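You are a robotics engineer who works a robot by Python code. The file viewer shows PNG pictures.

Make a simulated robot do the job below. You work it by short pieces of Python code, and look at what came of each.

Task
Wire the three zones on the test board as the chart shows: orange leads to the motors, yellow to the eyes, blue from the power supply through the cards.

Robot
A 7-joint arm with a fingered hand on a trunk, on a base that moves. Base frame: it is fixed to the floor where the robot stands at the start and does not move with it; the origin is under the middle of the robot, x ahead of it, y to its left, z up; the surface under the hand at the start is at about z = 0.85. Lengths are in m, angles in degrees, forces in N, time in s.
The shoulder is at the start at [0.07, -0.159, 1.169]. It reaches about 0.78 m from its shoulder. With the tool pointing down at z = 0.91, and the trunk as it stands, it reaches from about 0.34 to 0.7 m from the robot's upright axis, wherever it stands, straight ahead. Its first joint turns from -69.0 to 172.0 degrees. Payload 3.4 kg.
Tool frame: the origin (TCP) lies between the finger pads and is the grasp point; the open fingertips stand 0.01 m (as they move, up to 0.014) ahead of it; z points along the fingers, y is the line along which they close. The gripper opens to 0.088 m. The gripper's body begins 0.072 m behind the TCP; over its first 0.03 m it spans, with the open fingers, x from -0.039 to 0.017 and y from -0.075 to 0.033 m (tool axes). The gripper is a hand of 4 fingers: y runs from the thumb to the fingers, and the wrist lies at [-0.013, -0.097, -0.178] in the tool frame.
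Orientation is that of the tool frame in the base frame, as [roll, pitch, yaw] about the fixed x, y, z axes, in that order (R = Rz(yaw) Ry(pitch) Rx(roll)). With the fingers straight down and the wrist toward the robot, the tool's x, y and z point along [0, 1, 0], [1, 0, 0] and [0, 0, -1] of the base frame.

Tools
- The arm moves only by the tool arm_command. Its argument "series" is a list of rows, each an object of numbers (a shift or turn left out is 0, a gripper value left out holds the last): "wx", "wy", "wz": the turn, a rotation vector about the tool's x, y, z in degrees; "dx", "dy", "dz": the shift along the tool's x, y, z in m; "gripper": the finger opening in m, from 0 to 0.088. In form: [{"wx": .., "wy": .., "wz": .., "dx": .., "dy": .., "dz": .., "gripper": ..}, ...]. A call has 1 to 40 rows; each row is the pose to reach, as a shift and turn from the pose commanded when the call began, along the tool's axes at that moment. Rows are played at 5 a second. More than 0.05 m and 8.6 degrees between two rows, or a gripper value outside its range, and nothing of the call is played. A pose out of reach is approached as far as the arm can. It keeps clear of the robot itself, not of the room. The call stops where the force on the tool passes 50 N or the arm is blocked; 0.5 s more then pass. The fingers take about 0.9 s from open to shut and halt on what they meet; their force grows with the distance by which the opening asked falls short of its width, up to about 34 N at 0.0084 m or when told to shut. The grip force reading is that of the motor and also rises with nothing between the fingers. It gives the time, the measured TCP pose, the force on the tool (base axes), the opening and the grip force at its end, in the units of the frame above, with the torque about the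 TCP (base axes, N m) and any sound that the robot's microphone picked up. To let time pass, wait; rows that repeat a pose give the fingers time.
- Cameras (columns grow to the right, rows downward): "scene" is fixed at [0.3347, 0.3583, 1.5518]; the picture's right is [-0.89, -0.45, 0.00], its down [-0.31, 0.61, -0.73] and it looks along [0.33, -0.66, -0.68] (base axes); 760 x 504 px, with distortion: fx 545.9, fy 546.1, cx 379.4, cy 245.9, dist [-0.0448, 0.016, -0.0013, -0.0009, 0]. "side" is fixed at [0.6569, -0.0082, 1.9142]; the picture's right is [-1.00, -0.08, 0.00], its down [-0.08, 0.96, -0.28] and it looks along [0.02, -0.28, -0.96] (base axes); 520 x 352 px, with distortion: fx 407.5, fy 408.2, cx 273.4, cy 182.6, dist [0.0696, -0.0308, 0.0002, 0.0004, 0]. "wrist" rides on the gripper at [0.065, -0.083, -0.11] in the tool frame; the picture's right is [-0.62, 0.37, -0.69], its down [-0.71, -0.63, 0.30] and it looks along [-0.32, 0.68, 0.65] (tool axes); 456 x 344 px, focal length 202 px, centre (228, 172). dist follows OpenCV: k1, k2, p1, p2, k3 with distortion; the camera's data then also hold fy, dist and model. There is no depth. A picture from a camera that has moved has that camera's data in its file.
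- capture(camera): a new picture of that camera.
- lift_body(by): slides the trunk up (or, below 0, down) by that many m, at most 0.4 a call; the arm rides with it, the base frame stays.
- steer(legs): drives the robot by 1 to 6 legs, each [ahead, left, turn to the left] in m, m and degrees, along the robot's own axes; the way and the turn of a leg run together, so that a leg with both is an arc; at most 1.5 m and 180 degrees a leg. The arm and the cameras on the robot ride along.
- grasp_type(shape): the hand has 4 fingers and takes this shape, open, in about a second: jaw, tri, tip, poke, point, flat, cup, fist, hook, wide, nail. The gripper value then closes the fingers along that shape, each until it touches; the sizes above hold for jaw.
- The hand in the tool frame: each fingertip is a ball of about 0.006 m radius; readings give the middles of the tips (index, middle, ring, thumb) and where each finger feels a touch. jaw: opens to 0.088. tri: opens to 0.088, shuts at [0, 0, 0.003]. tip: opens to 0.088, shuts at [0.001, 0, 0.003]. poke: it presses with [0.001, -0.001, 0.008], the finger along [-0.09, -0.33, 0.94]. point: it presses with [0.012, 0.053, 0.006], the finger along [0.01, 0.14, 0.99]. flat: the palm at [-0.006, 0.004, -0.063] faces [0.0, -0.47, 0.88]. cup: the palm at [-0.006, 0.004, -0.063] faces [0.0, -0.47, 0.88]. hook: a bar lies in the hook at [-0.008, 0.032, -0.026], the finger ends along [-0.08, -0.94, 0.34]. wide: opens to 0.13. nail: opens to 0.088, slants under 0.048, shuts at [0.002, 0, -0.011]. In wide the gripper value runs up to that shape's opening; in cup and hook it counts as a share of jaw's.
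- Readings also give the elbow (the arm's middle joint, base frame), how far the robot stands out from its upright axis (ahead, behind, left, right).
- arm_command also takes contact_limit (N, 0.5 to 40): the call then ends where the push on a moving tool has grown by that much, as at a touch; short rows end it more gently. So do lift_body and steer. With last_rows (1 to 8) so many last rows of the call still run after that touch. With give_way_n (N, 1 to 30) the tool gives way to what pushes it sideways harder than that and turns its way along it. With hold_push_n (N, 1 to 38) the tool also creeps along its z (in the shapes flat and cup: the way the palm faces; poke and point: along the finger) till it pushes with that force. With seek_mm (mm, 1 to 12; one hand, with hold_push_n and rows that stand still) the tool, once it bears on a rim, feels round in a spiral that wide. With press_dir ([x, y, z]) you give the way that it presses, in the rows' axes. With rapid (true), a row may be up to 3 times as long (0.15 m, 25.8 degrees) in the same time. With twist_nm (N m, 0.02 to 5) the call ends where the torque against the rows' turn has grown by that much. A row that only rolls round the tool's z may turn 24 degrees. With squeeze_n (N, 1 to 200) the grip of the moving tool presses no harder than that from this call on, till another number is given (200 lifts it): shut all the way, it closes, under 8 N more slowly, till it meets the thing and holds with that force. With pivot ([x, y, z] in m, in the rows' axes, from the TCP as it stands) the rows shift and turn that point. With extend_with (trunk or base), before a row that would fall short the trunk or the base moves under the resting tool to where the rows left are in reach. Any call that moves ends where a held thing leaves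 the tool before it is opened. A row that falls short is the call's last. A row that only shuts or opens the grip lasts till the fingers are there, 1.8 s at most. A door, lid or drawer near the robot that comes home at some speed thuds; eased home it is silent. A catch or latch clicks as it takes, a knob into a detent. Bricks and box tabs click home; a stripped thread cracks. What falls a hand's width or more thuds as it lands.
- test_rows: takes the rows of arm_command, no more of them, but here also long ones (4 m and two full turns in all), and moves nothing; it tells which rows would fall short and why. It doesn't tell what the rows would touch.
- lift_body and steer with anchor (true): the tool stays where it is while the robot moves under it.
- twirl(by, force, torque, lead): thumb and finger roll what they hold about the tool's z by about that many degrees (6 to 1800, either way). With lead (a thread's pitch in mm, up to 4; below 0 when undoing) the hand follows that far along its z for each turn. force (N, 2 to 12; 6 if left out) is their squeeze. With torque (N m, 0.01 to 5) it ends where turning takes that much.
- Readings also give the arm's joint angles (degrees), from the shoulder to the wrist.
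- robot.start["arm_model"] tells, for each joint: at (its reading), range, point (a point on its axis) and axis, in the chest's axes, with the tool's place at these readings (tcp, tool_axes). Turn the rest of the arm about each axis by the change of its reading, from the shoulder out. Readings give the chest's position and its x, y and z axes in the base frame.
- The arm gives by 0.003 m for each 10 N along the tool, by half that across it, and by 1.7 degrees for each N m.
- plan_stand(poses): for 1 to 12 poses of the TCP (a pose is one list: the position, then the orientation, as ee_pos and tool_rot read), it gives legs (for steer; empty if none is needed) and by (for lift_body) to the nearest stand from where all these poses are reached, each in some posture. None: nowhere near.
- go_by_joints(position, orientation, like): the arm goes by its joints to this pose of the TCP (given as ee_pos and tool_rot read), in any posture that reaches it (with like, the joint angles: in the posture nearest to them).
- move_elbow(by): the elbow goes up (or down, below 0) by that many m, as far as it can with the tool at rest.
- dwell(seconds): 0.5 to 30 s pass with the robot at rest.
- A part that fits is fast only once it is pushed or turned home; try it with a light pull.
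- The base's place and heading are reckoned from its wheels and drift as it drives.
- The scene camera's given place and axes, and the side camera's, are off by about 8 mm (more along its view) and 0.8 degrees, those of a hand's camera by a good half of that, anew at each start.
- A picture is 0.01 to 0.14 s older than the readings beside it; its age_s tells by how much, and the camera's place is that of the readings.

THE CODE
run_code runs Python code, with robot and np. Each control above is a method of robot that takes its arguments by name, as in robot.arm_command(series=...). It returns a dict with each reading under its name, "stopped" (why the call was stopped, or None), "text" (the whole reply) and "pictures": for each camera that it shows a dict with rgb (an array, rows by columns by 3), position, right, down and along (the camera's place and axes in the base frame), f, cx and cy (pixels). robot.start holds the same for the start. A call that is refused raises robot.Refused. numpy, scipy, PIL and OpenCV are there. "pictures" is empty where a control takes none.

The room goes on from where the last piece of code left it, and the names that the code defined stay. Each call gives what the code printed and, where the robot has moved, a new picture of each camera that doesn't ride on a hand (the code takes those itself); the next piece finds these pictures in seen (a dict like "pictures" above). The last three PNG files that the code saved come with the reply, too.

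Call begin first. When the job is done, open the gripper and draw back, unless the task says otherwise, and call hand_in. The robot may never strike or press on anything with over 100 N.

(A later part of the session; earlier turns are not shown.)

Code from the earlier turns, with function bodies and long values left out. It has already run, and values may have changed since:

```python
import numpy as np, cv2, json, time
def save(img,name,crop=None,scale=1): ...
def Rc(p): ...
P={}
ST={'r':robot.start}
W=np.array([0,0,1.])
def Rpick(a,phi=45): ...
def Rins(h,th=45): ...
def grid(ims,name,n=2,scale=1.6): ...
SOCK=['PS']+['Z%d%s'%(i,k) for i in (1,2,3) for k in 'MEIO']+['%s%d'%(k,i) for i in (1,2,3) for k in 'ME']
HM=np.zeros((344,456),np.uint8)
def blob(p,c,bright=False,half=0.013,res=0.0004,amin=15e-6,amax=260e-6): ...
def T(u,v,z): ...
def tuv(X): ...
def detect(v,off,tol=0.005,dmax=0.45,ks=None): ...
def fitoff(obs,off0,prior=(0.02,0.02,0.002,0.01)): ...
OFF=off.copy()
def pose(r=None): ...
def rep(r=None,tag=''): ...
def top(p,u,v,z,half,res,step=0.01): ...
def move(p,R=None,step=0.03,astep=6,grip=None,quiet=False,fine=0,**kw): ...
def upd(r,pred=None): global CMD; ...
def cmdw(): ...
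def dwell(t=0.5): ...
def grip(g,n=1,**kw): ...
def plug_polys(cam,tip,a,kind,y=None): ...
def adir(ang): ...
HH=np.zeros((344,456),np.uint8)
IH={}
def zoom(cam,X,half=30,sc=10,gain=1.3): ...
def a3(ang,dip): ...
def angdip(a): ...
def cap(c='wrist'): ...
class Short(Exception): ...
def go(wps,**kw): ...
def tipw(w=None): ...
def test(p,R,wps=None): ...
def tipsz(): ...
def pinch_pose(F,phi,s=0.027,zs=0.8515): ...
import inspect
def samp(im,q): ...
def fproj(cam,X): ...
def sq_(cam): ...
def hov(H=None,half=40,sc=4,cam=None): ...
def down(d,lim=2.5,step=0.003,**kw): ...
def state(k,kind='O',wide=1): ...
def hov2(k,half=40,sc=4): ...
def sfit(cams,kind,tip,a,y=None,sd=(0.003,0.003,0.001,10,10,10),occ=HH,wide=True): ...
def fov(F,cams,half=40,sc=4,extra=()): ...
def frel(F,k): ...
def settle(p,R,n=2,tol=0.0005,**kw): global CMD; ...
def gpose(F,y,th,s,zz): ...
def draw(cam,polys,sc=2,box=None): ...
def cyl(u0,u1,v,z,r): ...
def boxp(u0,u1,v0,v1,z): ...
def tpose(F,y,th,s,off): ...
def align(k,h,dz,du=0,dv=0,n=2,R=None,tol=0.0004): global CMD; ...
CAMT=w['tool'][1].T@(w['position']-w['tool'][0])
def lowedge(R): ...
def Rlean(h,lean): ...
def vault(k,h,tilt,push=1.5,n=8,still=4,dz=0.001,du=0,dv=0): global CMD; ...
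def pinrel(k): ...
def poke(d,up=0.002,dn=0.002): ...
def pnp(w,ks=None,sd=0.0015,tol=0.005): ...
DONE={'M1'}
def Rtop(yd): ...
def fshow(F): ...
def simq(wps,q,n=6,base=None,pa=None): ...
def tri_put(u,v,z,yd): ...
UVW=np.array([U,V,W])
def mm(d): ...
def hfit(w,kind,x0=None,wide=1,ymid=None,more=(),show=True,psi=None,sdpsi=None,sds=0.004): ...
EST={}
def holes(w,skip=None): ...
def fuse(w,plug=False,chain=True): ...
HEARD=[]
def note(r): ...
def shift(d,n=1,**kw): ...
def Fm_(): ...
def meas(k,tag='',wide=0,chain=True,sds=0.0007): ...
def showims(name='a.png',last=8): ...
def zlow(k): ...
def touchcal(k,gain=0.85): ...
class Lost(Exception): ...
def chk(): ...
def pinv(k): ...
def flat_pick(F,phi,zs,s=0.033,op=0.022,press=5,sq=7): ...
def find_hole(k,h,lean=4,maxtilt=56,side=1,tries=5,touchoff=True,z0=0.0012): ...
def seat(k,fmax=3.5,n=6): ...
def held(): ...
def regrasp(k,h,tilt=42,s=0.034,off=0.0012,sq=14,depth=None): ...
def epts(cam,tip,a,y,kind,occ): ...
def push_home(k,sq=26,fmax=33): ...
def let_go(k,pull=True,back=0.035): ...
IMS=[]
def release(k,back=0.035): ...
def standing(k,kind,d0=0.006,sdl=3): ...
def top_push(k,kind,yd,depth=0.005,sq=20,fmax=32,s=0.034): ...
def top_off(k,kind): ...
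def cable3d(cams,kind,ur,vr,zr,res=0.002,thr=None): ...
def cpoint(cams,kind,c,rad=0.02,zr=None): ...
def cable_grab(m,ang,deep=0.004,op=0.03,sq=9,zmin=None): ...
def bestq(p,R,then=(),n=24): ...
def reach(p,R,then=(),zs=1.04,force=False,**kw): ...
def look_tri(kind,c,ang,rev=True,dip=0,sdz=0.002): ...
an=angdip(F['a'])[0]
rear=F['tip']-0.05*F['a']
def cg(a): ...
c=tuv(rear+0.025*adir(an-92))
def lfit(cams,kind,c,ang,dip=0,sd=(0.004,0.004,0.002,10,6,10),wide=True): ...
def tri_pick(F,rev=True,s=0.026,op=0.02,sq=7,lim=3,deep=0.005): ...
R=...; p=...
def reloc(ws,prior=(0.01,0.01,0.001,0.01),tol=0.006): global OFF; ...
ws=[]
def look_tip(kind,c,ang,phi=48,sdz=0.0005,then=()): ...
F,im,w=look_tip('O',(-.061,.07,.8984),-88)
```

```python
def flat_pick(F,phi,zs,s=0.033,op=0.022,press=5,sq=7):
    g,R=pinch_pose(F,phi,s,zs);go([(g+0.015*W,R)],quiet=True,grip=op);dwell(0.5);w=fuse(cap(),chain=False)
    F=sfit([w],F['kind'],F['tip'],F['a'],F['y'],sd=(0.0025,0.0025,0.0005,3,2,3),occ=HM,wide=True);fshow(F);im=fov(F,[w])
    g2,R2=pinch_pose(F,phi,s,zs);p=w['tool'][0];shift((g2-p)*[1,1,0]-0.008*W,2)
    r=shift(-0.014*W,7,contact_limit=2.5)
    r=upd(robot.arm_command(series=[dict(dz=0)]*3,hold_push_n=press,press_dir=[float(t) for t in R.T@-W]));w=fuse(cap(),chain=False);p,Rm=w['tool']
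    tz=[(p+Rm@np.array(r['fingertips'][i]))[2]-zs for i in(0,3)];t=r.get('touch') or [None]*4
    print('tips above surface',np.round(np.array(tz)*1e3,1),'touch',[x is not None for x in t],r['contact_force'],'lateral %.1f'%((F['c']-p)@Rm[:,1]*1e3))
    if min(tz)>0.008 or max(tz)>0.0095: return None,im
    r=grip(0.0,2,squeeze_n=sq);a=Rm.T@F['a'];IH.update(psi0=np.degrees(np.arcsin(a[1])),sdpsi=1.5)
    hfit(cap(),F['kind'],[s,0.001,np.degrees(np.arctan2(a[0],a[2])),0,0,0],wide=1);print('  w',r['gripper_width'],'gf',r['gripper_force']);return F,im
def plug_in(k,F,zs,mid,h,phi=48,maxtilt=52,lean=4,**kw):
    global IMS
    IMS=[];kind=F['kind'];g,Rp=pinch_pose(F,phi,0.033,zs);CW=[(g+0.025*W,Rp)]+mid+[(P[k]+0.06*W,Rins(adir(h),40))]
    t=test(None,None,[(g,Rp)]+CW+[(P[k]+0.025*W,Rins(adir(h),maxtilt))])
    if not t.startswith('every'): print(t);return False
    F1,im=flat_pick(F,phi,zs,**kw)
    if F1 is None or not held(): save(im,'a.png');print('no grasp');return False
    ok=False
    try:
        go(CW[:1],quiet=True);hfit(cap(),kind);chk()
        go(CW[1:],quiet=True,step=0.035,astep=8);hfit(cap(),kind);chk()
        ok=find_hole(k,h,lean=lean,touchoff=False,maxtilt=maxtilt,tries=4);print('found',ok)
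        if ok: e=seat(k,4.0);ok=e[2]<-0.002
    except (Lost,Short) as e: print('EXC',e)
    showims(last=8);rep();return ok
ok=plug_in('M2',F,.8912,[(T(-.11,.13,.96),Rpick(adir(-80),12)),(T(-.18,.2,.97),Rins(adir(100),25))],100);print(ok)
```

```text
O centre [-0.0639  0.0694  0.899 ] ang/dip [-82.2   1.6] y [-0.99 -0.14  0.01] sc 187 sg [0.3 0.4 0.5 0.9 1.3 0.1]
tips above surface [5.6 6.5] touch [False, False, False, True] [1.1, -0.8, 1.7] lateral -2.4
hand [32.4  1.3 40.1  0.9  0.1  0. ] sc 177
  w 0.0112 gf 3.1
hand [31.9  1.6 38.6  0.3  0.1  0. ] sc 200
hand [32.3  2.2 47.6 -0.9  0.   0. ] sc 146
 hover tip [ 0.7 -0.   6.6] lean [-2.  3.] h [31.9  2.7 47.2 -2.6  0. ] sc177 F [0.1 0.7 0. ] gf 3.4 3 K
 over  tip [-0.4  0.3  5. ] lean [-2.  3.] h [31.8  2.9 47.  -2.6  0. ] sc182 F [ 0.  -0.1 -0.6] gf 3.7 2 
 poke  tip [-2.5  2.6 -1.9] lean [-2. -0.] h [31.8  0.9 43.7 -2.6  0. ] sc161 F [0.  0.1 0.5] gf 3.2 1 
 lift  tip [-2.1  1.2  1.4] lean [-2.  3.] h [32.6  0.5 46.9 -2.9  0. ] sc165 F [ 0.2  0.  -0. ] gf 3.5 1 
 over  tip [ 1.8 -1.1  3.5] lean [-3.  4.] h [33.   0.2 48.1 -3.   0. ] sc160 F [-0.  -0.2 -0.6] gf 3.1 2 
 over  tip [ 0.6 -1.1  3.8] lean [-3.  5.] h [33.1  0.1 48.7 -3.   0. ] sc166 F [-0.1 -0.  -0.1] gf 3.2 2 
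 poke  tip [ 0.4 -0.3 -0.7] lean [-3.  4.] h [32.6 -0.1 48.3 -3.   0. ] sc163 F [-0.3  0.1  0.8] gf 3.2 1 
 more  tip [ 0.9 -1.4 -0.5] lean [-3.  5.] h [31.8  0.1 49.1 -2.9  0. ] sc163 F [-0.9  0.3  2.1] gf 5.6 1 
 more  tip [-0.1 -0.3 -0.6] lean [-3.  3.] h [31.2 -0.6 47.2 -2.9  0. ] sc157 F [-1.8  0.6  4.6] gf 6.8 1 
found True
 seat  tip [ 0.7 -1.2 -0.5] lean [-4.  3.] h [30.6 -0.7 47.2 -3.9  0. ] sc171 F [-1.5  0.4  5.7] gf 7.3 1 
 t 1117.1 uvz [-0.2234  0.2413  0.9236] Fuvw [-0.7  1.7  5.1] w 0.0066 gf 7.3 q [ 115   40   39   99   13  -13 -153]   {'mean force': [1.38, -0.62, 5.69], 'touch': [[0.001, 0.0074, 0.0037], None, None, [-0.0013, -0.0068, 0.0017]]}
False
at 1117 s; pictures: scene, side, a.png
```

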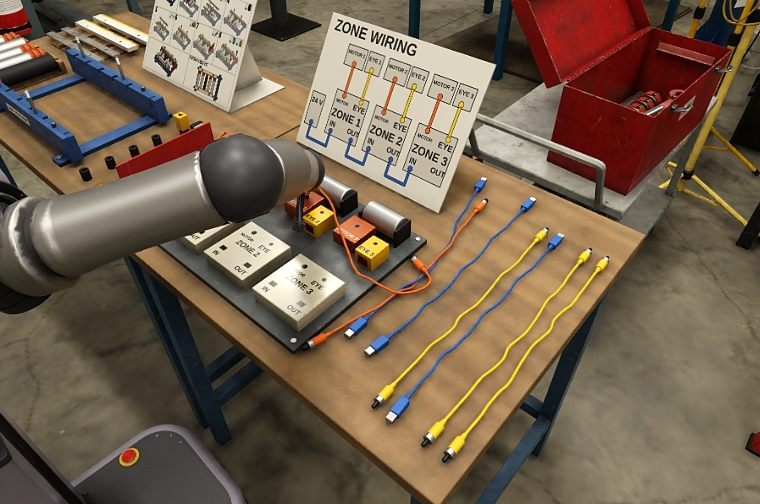

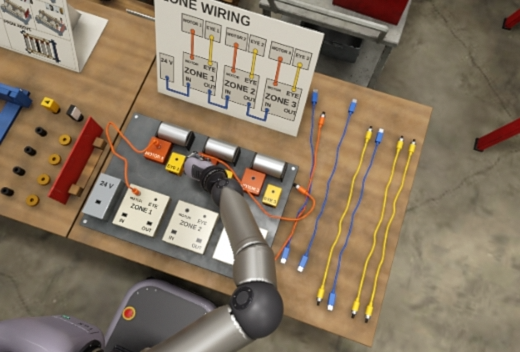

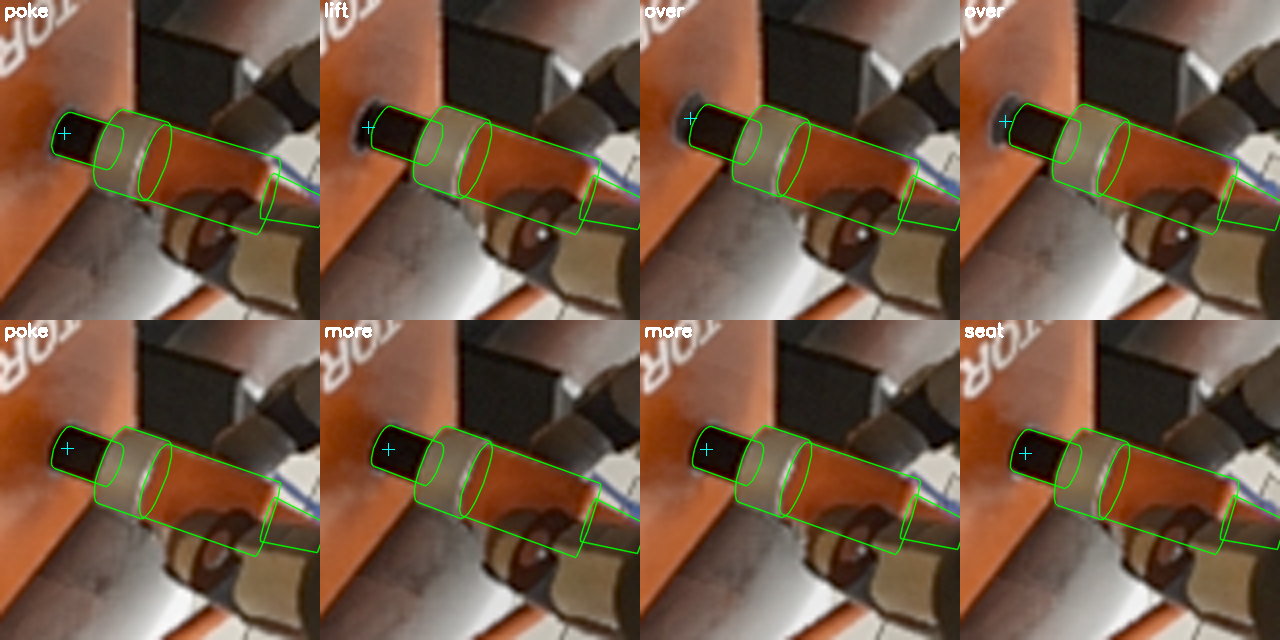

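```python
REF={}
def hp(w):
    raw=w.get('raw',w)
    if 'hp' not in raw: g=sq_(w).mean(2);raw['hp']=cv2.GaussianBlur(g,(0,0),0.6)-cv2.GaussianBlur(g,(0,0),3)
    return raw['hp']
def plugmask(w,dil=3):
    p,R=w['tool'];m=np.zeros(w['rgb'].shape[:2],np.uint8)
    for nm,A,B in plug_polys(w,p+R@IH['tip'],R@IH['a'],IH['kind'],R@IH['y']): cv2.fillConvexPoly(m,cv2.convexHull(np.round(np.vstack([A,B])).astype(np.int32)),1)
    return cv2.dilate(m|(HH>0).astype(np.uint8),cv2.getStructuringElement(cv2.MORPH_ELLIPSE,(2*dil+1,2*dil+1)))
def setref(k,w):
    b=blob(w,P[k],half=0.016,res=0.0005)
    if not b or np.linalg.norm(b['X']-P[k])>0.004: print('   no hole for ref');REF.clear();return False
    c=np.round(b['uv']).astype(int);yy,xx=np.mgrid[c[1]-45:c[1]+46,c[0]-45:c[0]+46];q=np.c_[xx.ravel(),yy.ravel()].astype(float)
    d=np.c_[(q-[w['cx'],w['cy']])/w['f'],np.ones(len(q))]@Rc(w);t=(P[k][2]-w['position'][2])/d[:,2];X=w['position']+d*t[:,None]+(P[k]-b['X']);e=(X-P[k])@UVW.T
    ok=(t>0)&(np.hypot(e[:,0],e[:,1])<0.034)&(e[:,1]<(0.019 if k[-1] not in 'IOS' else 0.034))&(abs(e[:,0])<(0.017 if k[0]=='E' else 0.02 if k[-1] in'IOS' else 0.026))&(e[:,1]>(-0.026 if k[-1] in'IOS' else -0.031))&(plugmask(w)[yy,xx].ravel()==0)
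    REF.update(k=k,X=X[ok],I=hp(w)[yy,xx].ravel()[ok]);return True
def track(w):
    q=fproj(w,REF['X']);ok=samp(plugmask(w,4),q[None])[0,:,0]==0;q=q[ok];I=REF['I'][ok];I=I-I.mean()
    if len(q)<150: return None
    c=np.zeros(2)
    for rg,st in((4,1.),(1,.25)):
        g=np.arange(-rg,rg+.01,st);ds=c+np.stack(np.meshgrid(g,g),-1).reshape(-1,2);J=samp(hp(w),q[None]+ds[:,None])[...,0];J=J-J.mean(1,keepdims=True)
        n=J@I/np.sqrt((J*J).sum(1)*(I@I));c=ds[n.argmax()]
    return fproj(w,P[REF['k']])+c,n.max()
src=inspect.getsource(fuse).replace("ob=holes(w,skip);","ob=holes(w,skip);tr=track(w) if plug and REF else None\n    if tr and tr[1]>0.55: ob=[o for o in ob if o[0]!=REF['k']]+[(REF['k'],tr[0])]*4\n    ").replace("o['d']=x[:3]","o['d']=x[:3];o['ncc']=tr[1] if tr else 0")
exec(src)
def meas(k,tag='',wide=0,chain=True,sds=0.0007):
    note(dwell(0.5));w=fuse(cap(),True,chain);hfit(w,IH['kind'],wide=wide,show=False,sds=sds);t,a=tipw(w);IMS.append(dict(IH,k=k,tag=tag))
    print(' %-5s'%tag,'tip',mm(t-P[k]),'lean',np.round(-np.degrees(UVW[:2]@a),0),'h',np.round(IH['h']*[1e3,1e3,1,1,1e3,1],1)[[0,1,2,3,5]],'sc%.0f'%IH['sc'],'F',np.round(Fm_(),1),'gf',ST['r']['gripper_force'],len(set(w['ks'])),'ncc%.2f'%w['ncc']);return t-P[k]
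def find_hole(k,h,lean=4,maxtilt=56,tries=5,z0=0.0012,R=None,**kw):
    th=IH['h'][2];R=Rlean(h,max(lean,th-maxtilt)) if R is None else R;d=R@(IH['tip']-CAMT);d[2]=0;d/=np.linalg.norm(d);REF.clear()
    r=go([(P[k]+0.0105*W-R@IH['tip'],R)],quiet=True,step=0.015);chk();IH['sdpsi']=3;e=meas(k,'hover',1,False,0.003);IH['psi0']=IH['h'][3];IH['sdpsi']=0.6;setref(k,IH['w'])
    bias=np.zeros(3)
    for t in range(tries):
        aim=bias+(0.0028+z0)*W
        shift(aim-e)
        for i in range(4):
            e=meas(k,'over');chk()
            if np.linalg.norm((aim-e)[:2])<0.0009 or i==3: break
            shift((aim-e)*0.8)
        r=shift(-(e[2]+0.005)*W+(aim-e)*[.7,.7,0],8,contact_limit=2.0);chk();e=meas(k,'poke',sds=0.0015)
        for j in range(5):
            if e[2]<-0.0022 or Fm_()[2]>3.8 or np.linalg.norm(e[:2])>0.0035 or (Fm_()[2]>1 and zlow(k)>0.0003) or not held(): break
            shift(-0.0012*W+np.clip(UVW.T@Fm_()*[1,1,0]*0.0005,-0.001,0.001));e=meas(k,'more',sds=0.0015)
        if e[2]<-0.0015 and np.linalg.norm(e[:2])<0.003: return True
        chk();f=UVW.T@Fm_()*[1,1,0]
        if np.linalg.norm((e-bias)[:2])<0.001: bias=d*(-0.0012,0.0012,-0.002,0.002,0,0)[t]
        shift((0.0045+0.0005*Fm_()[2])*W);note(dwell(0.5));e=meas(k,'lift',1,sds=0.002)
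    return False
IMS=[];ok=False
try:
    shift(0.008*W);ok=find_hole('M2',100,maxtilt=52,tries=3);print('found',ok)
    if ok: e=seat('M2',4.0)
except (Lost,Short) as e: print('EXC',e)
showims(last=8);rep()
```

```text
hover tip [ 2.3 -2.4  7.9] lean [-3. 10.] h [32.4 -0.5 54.  -4.5  0. ] sc167 F [-0.6  0.1 -0.2] gf 3.0 2 ncc0.00
 over  tip [0.4 0.  4.5] lean [-3. 11.] h [32.4 -0.4 54.3 -4.5  0. ] sc175 F [-0.1 -0.3  0.3] gf 3.4 3 ncc0.95
 poke  tip [ 0.2  0.3 -1. ] lean [-2.  9.] h [31.4  0.2 52.3 -4.3  0. ] sc151 F [-0.2 -0.   0.4] gf 3.3 2 ncc0.94
 more  tip [-0.2  0.9 -1.1] lean [-2.  8.] h [30.9  0.2 51.8 -4.2  0. ] sc150 F [-0.6  0.3  2.6] gf 6.8 2 ncc0.94
 more  tip [-0.6  1.1 -1.2] lean [-2.  9.] h [30.6  0.2 52.7 -4.3  0. ] sc156 F [-0.4 -0.1  3.3] gf 7.4 2 ncc0.93
 more  tip [-0.5  1.  -1.4] lean [-2. 10.] h [30.1  0.1 53.2 -4.3  0. ] sc154 F [-0.4  0.5  5.2] gf 7.1 2 ncc0.93
 lift  tip [0.4 0.1 1. ] lean [-3. 12.] h [32.3 -0.3 55.5 -4.7  0. ] sc166 F [-0.1  0.   0. ] gf 3.5 2 ncc0.95
 over  tip [-0.9  1.2  3.1] lean [-3. 12.] h [32.3 -0.4 55.4 -4.7  0. ] sc167 F [-0.   0.3 -0.3] gf 3.2 3 ncc0.93
 over  tip [-1.  -0.1  3.5] lean [-3. 11.] h [32.3 -0.4 55.  -4.7  0. ] sc180 F [ 0.   0.3 -0.1] gf 3.4 3 ncc0.95
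 over  tip [-0.1 -0.5  4.5] lean [-3. 11.] h [32.3 -0.3 54.7 -4.7  0. ] sc178 F [-0.2 -0.  -0.2] gf 3.3 2 ncc0.96
 poke  tip [ 0.9 -0.5 -1. ] lean [-3. 11.] h [31.9 -0.2 54.4 -4.3  0. ] sc152 F [-0.6  0.2  0.5] gf 3.0 2 ncc0.93
 more  tip [-0.7  1.5 -1.3] lean [-2.  9.] h [31.1 -1.2 52.2 -4.2  0. ] sc157 F [-0.6  0.6  1.6] gf 4.0 2 ncc0.93
 more  tip [-1.   1.3 -1.3] lean [-3. 10.] h [30.6 -1.3 53.9 -4.3  0. ] sc156 F [-0.6 -0.1  2.4] gf 7.3 2 ncc0.93
 more  tip [-1.1  1.7 -1.5] lean [-2.  9.] h [29.9 -1.1 52.9 -4.4  0. ] sc160 F [-0.7  0.2  4.5] gf 7.5 2 ncc0.92
 lift  tip [-0.9 -0.7  2.2] lean [-3. 13.] h [31.8 -1.4 56.7 -4.5  0. ] sc171 F [-0.1 -0.2 -0. ] gf 3.0 2 ncc0.95
 over  tip [-1.   0.1  3.5] lean [-3. 13.] h [31.9 -1.5 56.8 -4.6  0. ] sc180 F [0.1 0.5 0.1] gf 3.0 2 ncc0.96
 over  tip [-0.6  0.2  3.7] lean [-3. 13.] h [31.9 -1.5 56.8 -4.6  0. ] sc180 F [-0.1  0.  -0. ] gf 3.0 2 ncc0.95
 poke  tip [ 1.8 -1.8 -1. ] lean [-4. 18.] h [32.  -1.8 61.9 -4.3  0. ] sc160 F [-0.5 -0.3  0.9] gf 3.2 3 ncc0.95
 more  tip [ 1.1 -0.9 -1. ] lean [-4. 15.] h [31.5 -1.7 59.  -4.3  0. ] sc156 F [-0.2  0.1  1.5] gf 3.3 3 ncc0.94
 more  tip [ 1.1 -1.  -1.3] lean [-4. 16.] h [30.7 -1.3 59.9 -4.3  0. ] sc156 F [-0.6  0.6  3.5] gf 6.2 3 ncc0.94
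 more  tip [-0.1  0.4 -1.7] lean [-3. 13.] h [30.2 -1.5 57.  -4.3  0. ] sc156 F [-0.6  0.7  4.3] gf 6.7 3 ncc0.93
found True
 seat  tip [-1.4  2.  -2. ] lean [-1.  9.] h [29.5 -1.7 52.4 -3.3  0. ] sc151 F [-0.9  1.   5.7] gf 6.8 3 ncc0.92
 t 1148.6 uvz [-0.2242  0.247   0.9202] Fuvw [-1.1  1.5  5.8] w 0.0007 gf 6.8 q [ 112   41   43   96   12  -16 -152]   {'mean force': [0.67, -1.18, 5.68], 'touch': [[-0.0001, 0.0058, 0.0032], None, None, [-0.0025, -0.008, 0.0029]]}
at 1149 s; pictures: scene, side, a.png
```

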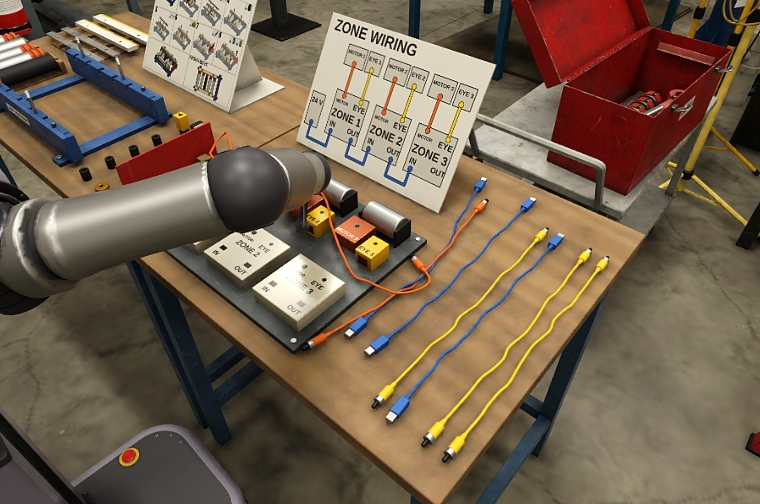

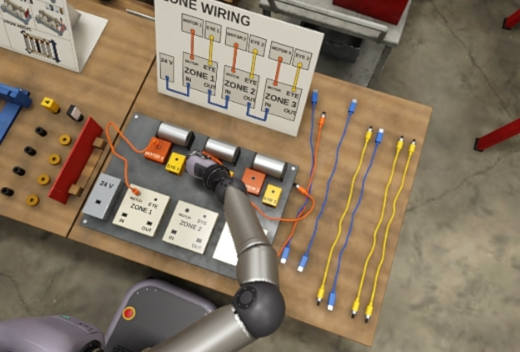

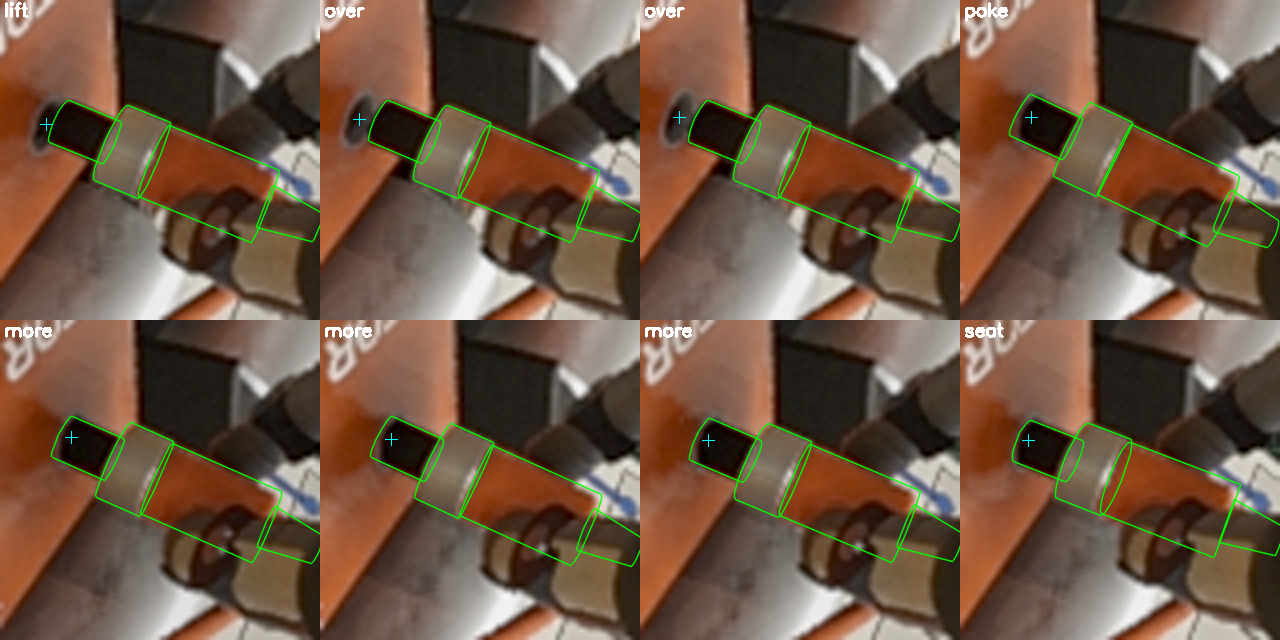

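```python
def seat(k,fmax=4.0,n=10,goal=-0.0035):
    s0=IH['h'][0];IH['sdpsi']=1.0;e=tipw(IH['w'])[0]-P[k]
    for i in range(n):
        pv=pinv(k)*[1,1,0];L=np.linalg.norm(pv);f=Fm_()[2];tgt=2.0 if L>0.0018 else fmax+1
        shift(np.clip((f-tgt)*0.0005,-0.0015,0.0008)*W-pv*min(0.7,0.0022/max(L,1e-6)),1);e=meas(k,'seat',1,sds=0.0015)
        if not held() or s0-IH['h'][0]>0.006 or IH['h'][1]<-0.0035 or e[2]<goal: break
        if Fm_()[2]>fmax and np.linalg.norm(pinv(k)[:2])<0.0018 and e[2]<-0.0022: break
    return e
IMS=[];e=seat('M2');showims(last=8);rep()
```

```text
seat  tip [-0.5  1.1 -2.8] lean [-1.  6.] h [29.8 -1.6 49.3 -4.1  0. ] sc138 F [-1.3  1.1  4.7] gf 7.1 3 ncc0.91
 seat  tip [ 0.8 -0.6 -2.9] lean [-1.  5.] h [30.2 -1.6 48.7 -4.4  0. ] sc125 F [-1.6  1.   3.8] gf 7.1 3 ncc0.89
 seat  tip [ 0.6 -0.3 -2.8] lean [-1.  3.] h [30.5 -1.8 46.1 -4.4  0. ] sc127 F [-1.6  1.1  2.8] gf 7.0 3 ncc0.90
 seat  tip [ 0.   0.5 -3.2] lean [-1. -0.] h [30.6 -2.  43.  -4.6  0. ] sc115 F [-0.5  1.3  2.2] gf 7.8 3 ncc0.88
 seat  tip [ 0.   0.2 -3.2] lean [-1.  0.] h [30.4 -2.3 43.5 -4.6  0. ] sc119 F [-1.2  1.   3.6] gf 6.8 3 ncc0.90
 seat  tip [-0.3  0.2 -4.3] lean [-1. -1.] h [30.4 -2.4 42.5 -4.7  0. ] sc116 F [-0.8  0.6  3.7] gf 7.4 3 ncc0.87
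 t 1154.6 uvz [-0.2232  0.2401  0.9198] Fuvw [-1.4  1.5  4.4] w 0.0007 gf 7.4 q [ 112   42   42   98   12  -15 -152]   {'mean force': [0.65, -0.73, 3.69], 'touch': [[0.0006, 0.007, 0.0041], None, None, [-0.003, -0.007, 0.0032]]}
at 1155 s; pictures: scene, side, a.png
```

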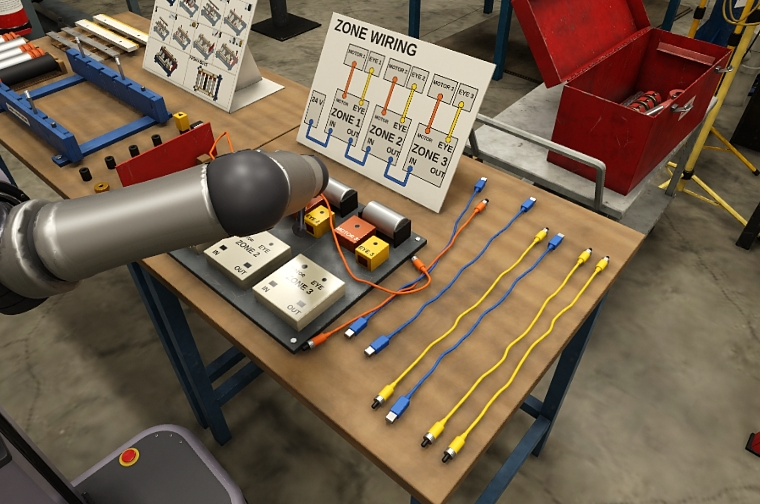

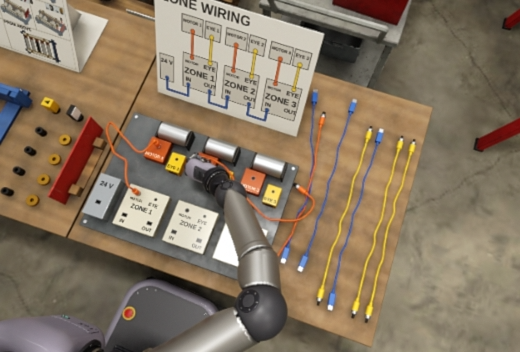

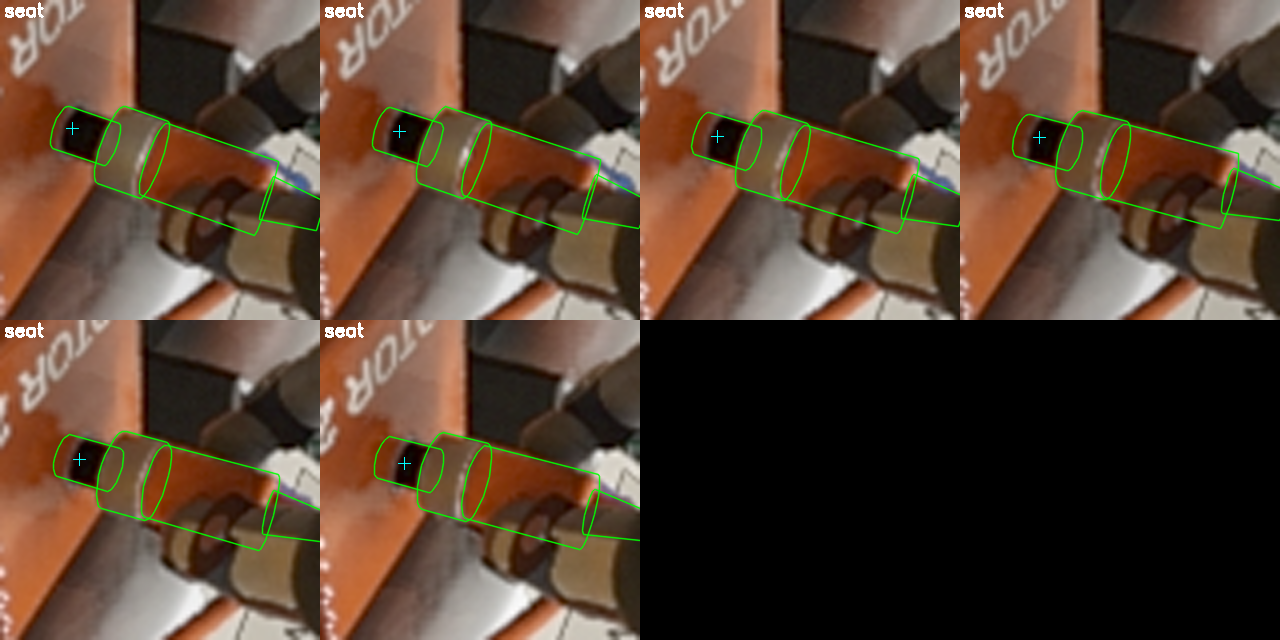

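```python
def snapped(n0): return any(('snap' in str(h_[1]) or 'click' in str(h_[1])) for h_ in HEARD[n0:])
def top_push(k,kind,yd,depth=0.005,sq=10,fmax=34,s=0.0475):
    R=Rtop(yd);g=P[k]+(s-depth+0.003)*W+0.001*R[:,1]*(kind!='B');n0=len(HEARD)
    reach(g+0.045*W,R,[(g-0.015*W,R)])
    if ST['r']['shape']!='tri': upd(robot.grasp_type(shape='tri'))
    grip(0.024,2);note(dwell(0.5));w=fuse(cap(),chain=False);shift((g-w['tool'][0])*[1,1,0]*0.9-0.02*W,2)
    r=shift(-(EST['p']-g)[2]*W,6,contact_limit=3)
    for i in range(3):
        note(dwell(0.5));w=fuse(cap());e=g-w['tool'][0]
        if np.linalg.norm(e*[1,1,.4])<0.001 or i==2 or r['stopped']: break
        shift(e*0.85)
    print('  at plug',mm(e),len(w['ks']),r['stopped'],ST['r'].get('touch'),np.round(Fm_(),1));ims=[zoom(w,P[k]+0.025*W,40,4)]
    if r['stopped']: return False,ims
    note(grip(0.0,2,squeeze_n=sq));ok=False
    for i in range(14):
        note(dwell(0.5));f=Fm_();z=pose()[0][2]-P[k][2];print('  push z %.1f'%(z*1e3),np.round(f,1),ST['r']['gripper_force'],[None if t is None else round(t[1]*1e3) for t in ST['r'].get('touch',[])])
        if i==3: ims.append(zoom(cap(),P[k]+0.025*W,40,4))
        if snapped(n0): DONE.add(k);ok=True;break
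        if f[2]>fmax or z<0.0135: break
        shift(np.clip(UVW.T@f*[1,1,0]*0.0002,-0.0007,0.0007)-0.0028*W,2)
    ims.append(zoom(cap(),P[k]+0.025*W,40,4));return ok,ims
def top_off(k,kind,pull=True):
    f=Fm_()[2];shift(min(0.00035*f,0.006)*W,2);note(grip(0.023,2));note(dwell(0.5))
    if pull:
        w=fuse(cap(),chain=False);g=P[k]+0.024*W;shift((g-w['tool'][0])*0.95,4,contact_limit=3)
        note(grip(0.0,2,squeeze_n=5))
        for i in range(4):
            shift(0.0018*W);note(dwell(0.5))
            if Fm_()[2]<-1.5: break
        print('   pull',np.round(Fm_(),1));note(grip(0.025,2))
    p,R=pose();shift((P[k][2]+0.06-p[2])*W,5,contact_limit=3);note(dwell(0.5));F,w=standing(k,kind,0.009,1);shift(0.07*W,4);return fov(F,[w])
def finish(k,kind,yd):
    release(k);F,w=standing(k,kind,0.004);ims=[fov(F,[w])];dep=-(F['tip']-P[k])[2]
    if dep<0.002 or np.degrees(np.arccos(-F['a'][2]))>9: grid(ims,'a.png',1,1.3);print('not standing well');return False
    p,R=cmdw();move(p+0.05*W,R,quiet=True)
    ok,i2=top_push(k,kind,yd,dep);ims+=i2;print('home',ok)
    if ok: ims.append(top_off(k,kind))
    grid(ims,'a.png',min(len(ims),5),0.9);rep();return ok
REF.clear();ok=finish('M2','O',90)
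```

```text
M2 tip [ 0.  -0.  -4.3] top leans (u,v) [0.9 0.6] sc 121 sg [0.3 0.3 0.7 1.6 1.9 0.1]
  at plug [-0.3 -0.2  0. ] 3 None None [ 0.3 -0.1 -0.3]
zoom origin 160 179 scale 4
  push z 47.1 [0.1 0.6 0.8] 9.9 [None, 3, None, -2]
  push z 46.2 [0.9 0.3 4.4] 9.4 [None, 3, None, -2]
  push z 45.0 [0.9 0.5 6.6] 10.1 [None, 3, None, -2]
  push z 44.2 [0.8 0.9 9.4] 10.0 [None, 4, None, -2]
zoom origin 164 178 scale 4
  push z 41.3 [ 0.4  0.4 12.2] 10.0 [None, 3, None, -3]
  push z 40.8 [-0.3  0.  15.1] 9.9 [None, 3, None, -3]
   HEARD snap
  push z 37.7 [ 0.1  0.2 14.8] 9.7 [None, 3, None, -3]
zoom origin 169 178 scale 4
home True
   pull [-0.1 -0.4 -1.6]
M2 tip [ 0.1  0.  -8.8] top leans (u,v) [0.5 0.2] sc 108 sg [0.3 0.3 0.9 0.7 0.8 0.1]
 t 1194.6 uvz [-0.2222  0.2442  1.0219] Fuvw [-0.6 -0.2 -0.2] w 0.0233 gf 0.1 q [ 139   18   35   99   99   36 -113]   {}
at 1195 s; pictures: scene, side, a.png
```

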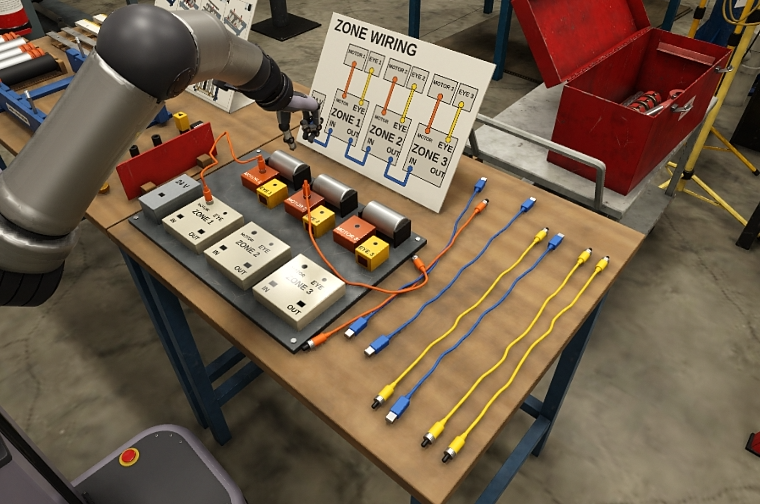

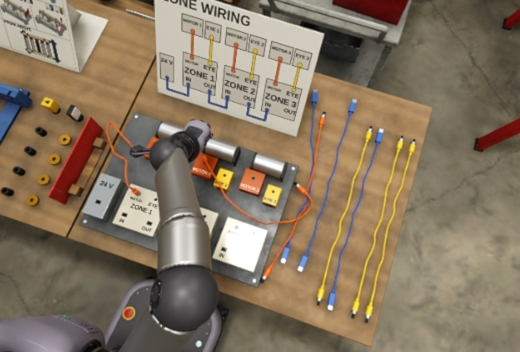

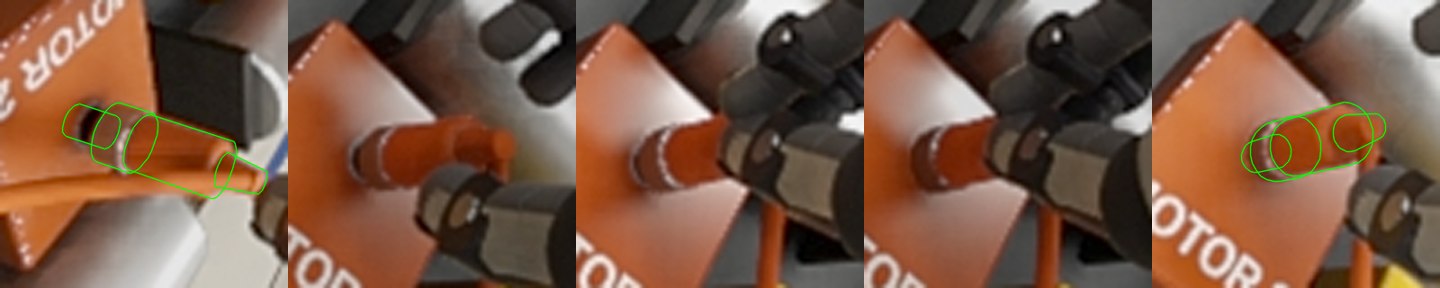

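```python
s=cap('scene');save(top(s,.0,.2,.858,0.2,0.0005,0.05),'s.png')
```

```text
at 1195 s; pictures: s.png
```

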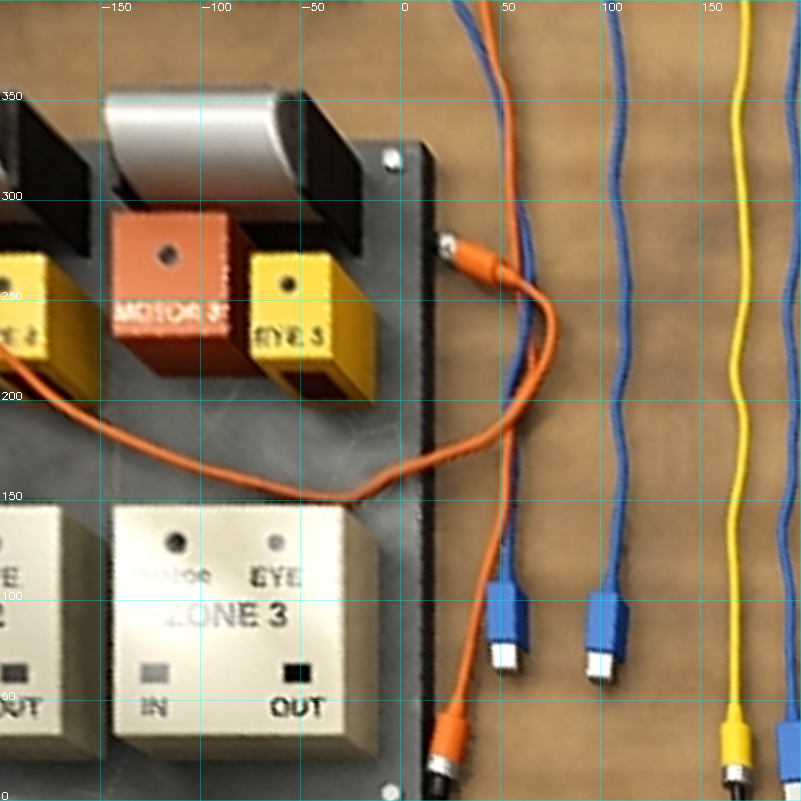

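```python
F,im,w=look_tri('O',(.035,.272,.859),152,rev=False);save(im,'a.png',scale=1.4);rep()
an=angdip(F['a'])[0];g=F['c']
for ye in (-90,-120,-150,-180):
    ys=np.linspace(an-90,ye,5);wps=[(g+0.04*W,Rtop(ys[0])),(T(.08,.2,.94),Rtop(ys[1])),(T(.08,.13,.95),Rtop(ys[2])),(T(.02,.09,.95),Rtop(ys[3])),(T(-.06,.075,.92),Rtop(ys[4]))]
    print(ye,test(None,None,wps)[:110])
for a_ in (0,-30,-60):
    o=bestq(T(-.066,.075,.90),Rpick(adir(a_),48),[(T(-.1,.09,.95),Rpick(adir(a_*.5-40),20)),(P['Z2M']+0.03*W,Rins(adir(100),45))]);print(a_,[(np.round(x[1]),round(x[2])) for x in o[:1]])
```

```text
[-0.5  0.8 -0.1] ['E3']
O centre [0.0369 0.2674 0.8606] ang/dip [153.8   3.4] y [ 0.44  0.9  -0.  ] sc 164 sg [0.6 0.4 1.4 1.  1.8 0.1]
 t 1198.4 uvz [0.0478 0.2661 0.9068] Fuvw [ 0.8 -0.3  0.7] w 0.0208 gf 0.1 q [ 127   34   13   84   87   26 -103]   {'mean force': [0.48, 0.05, 0.28]}
-90 every row is in reach
-120 every row is in reach
-150 every row is in reach
-180 every row is in reach
0 [(array([ 111.,   12.,   30.,   87.,  -55.,  -99., -119.]), 12)]
-30 [(array([ 109.,    5.,   13.,   68.,  -24., -100., -121.]), 12)]
-60 [(array([ 104.,   16.,   15.,   58.,  -10., -105., -105.]), 12)]
at 1198 s; pictures: scene, side, a.png
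```

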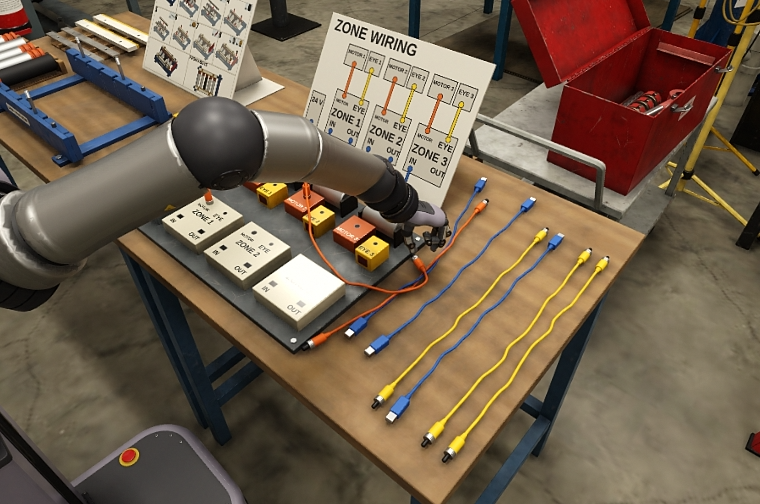

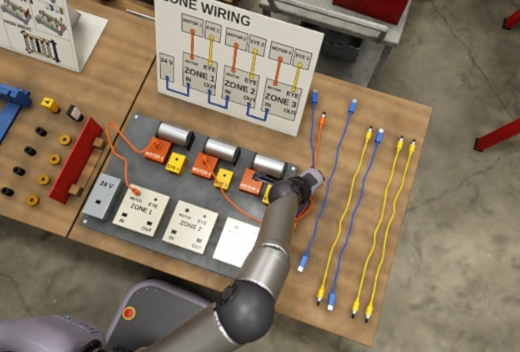

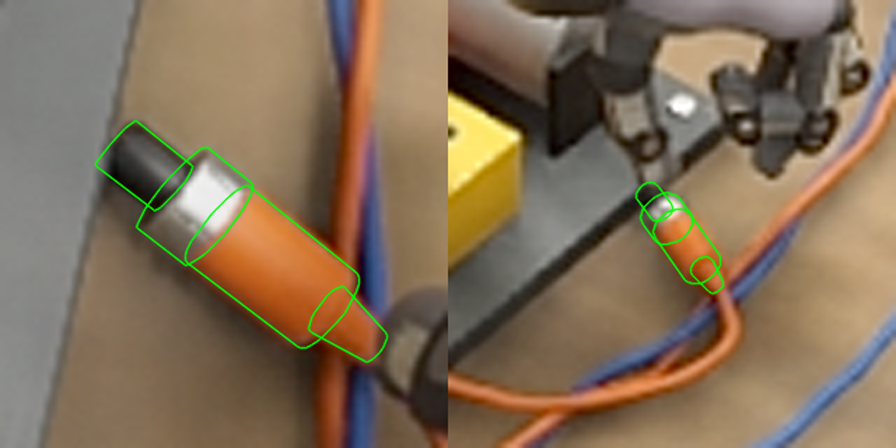

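```python
R=tri_pick(F,rev=False,s=0.025,op=0.019)
if held():
    p,R=cmdw();ys=np.linspace(an-90,-178,5)
    wps=[(p+0.04*W,R),(T(.11,.22,.94),Rtop(ys[1]-20)),(T(.15,.15,.95),Rtop(ys[2]-20)),(T(.06,.09,.95),Rtop(ys[3]-10)),(T(-.05,.08,.925),Rtop(ys[4]))]
    go(wps,step=0.025,quiet=True);rep()
    tri_put(-.061,.07,.8912,-178)
    F,im,w=look_tip('O',(-.061,.07,.8984),-88);save(im,'a.png',scale=1.4);rep()
```

```text
down [array([0.0396, 0.2874, 0.8568]), array([0.031 , 0.2544, 0.8581])] None [0.4, 0.2, 1.7]
 t 1203.9 uvz [0.0385 0.2696 0.8611] Fuvw [-0.2  1.  -0.1] w 0.0067 gf 7.3 q [119  31  13  82  78  22 -94]   {'mean force': [-0.86, -0.46, 1.45], 'touch': [[0.0074, 0.006, 0.0019], [-0.0081, 0.0059, 0.0044], None, [0.0004, -0.009, 0.0026]]}
 t 1215.8 uvz [-0.0497  0.0816  0.9269] Fuvw [-0.4  0.6 -0.2] w 0.0067 gf 7.2 q [138  64  24 102 146  60  88]   {'touch': [[0.0078, 0.0045, 0.003], [-0.0085, 0.005, 0.0039], None, [-0.0005, -0.0089, 0.0032]]}
[ 0.9 -0.4 -0.3] ['Z2O', 'Z3M', 'Z3E', 'Z3I', 'Z3O']
O centre [-0.0582  0.0803  0.8978] ang/dip [-68.3  -1.1] y [-0.93 -0.37 -0.  ] sc 30 sg [0.8 0.7 0.5 2.4 2.8 0.1]
 t 1225.0 uvz [-0.0642  0.1085  0.9328] Fuvw [ 0.1 -0.4  0.1] w 0.0213 gf 0.0 q [ 95  35  52  48 159 110 106]   {'mean force': [0.01, -0.22, -0.25]}
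at 1225 s; pictures: scene, side, a.png
```

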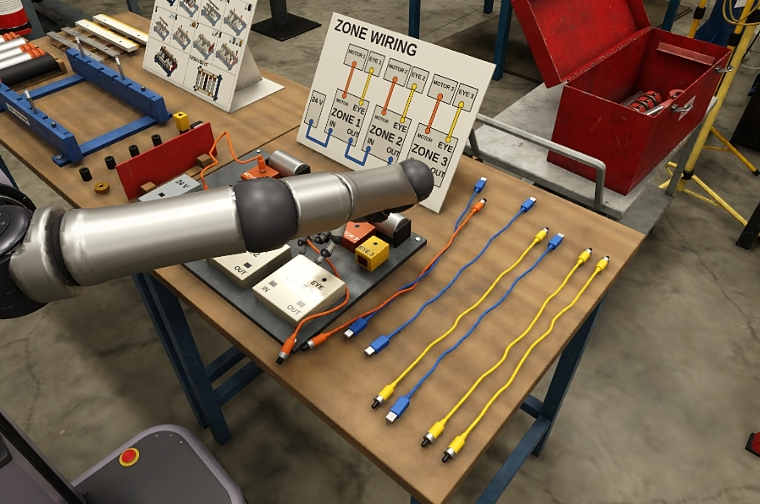

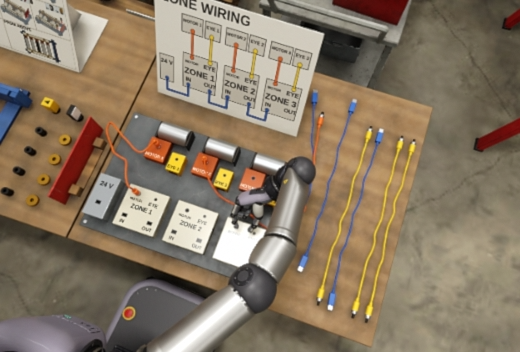

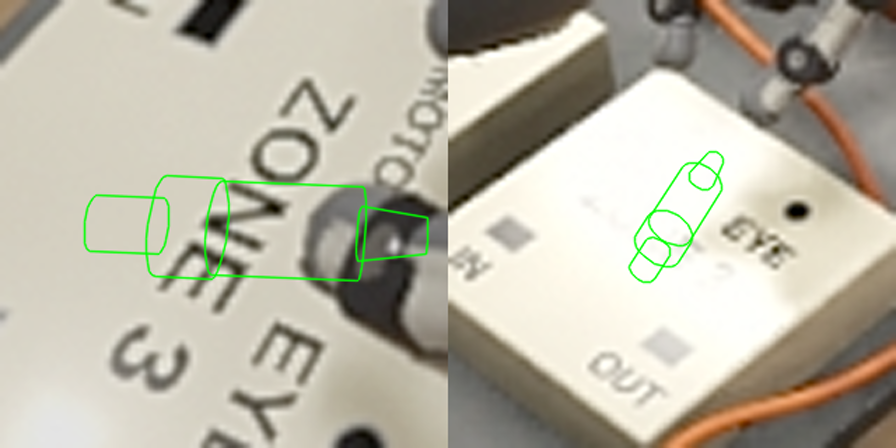

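```python
print(HEARD[-2:])
s=cap('scene');save(top(s,.0,.02,.862,0.1,0.0003,0.02),'s.png')
upd(robot.grasp_type(shape='tri'));grip(0.022,1)
reach(T(-.0,-.02,.95),Rtop(185),[(T(0,-.03,.865),Rtop(185)),(T(-.05,.05,.95),Rtop(175)),(T(-.196,.07,.9),Rtop(170))],force=True)
F,im,w=look_tri('O',(.003,-.028,.862),-80,rev=False,dip=15);save(im,'a.png',scale=1.4);rep()
```

```text
[(991.6, 'snap'), (1181.2, 'snap')]
posture [ 91.  97. 104. 114. -47. -96. -74.] margin 23
[0.6 0.8 0.5] ['Z3E']
O centre [ 0.0055 -0.0197  0.8671] ang/dip [-81.7  26.4] y [-0.99 -0.07 -0.15] sc 185 sg [0.7 0.4 1.3 1.2 2.  0.1]
 t 1239.1 uvz [-0.0021 -0.0102  0.9114] Fuvw [-0.   0.1  0. ] w 0.0231 gf 0.1 q [ 99  94  72 112 -57 -80 -90]   {'mean force': [0.25, 0.25, 0.02]}
at 1239 s; pictures: scene, side, s.png, a.png
```

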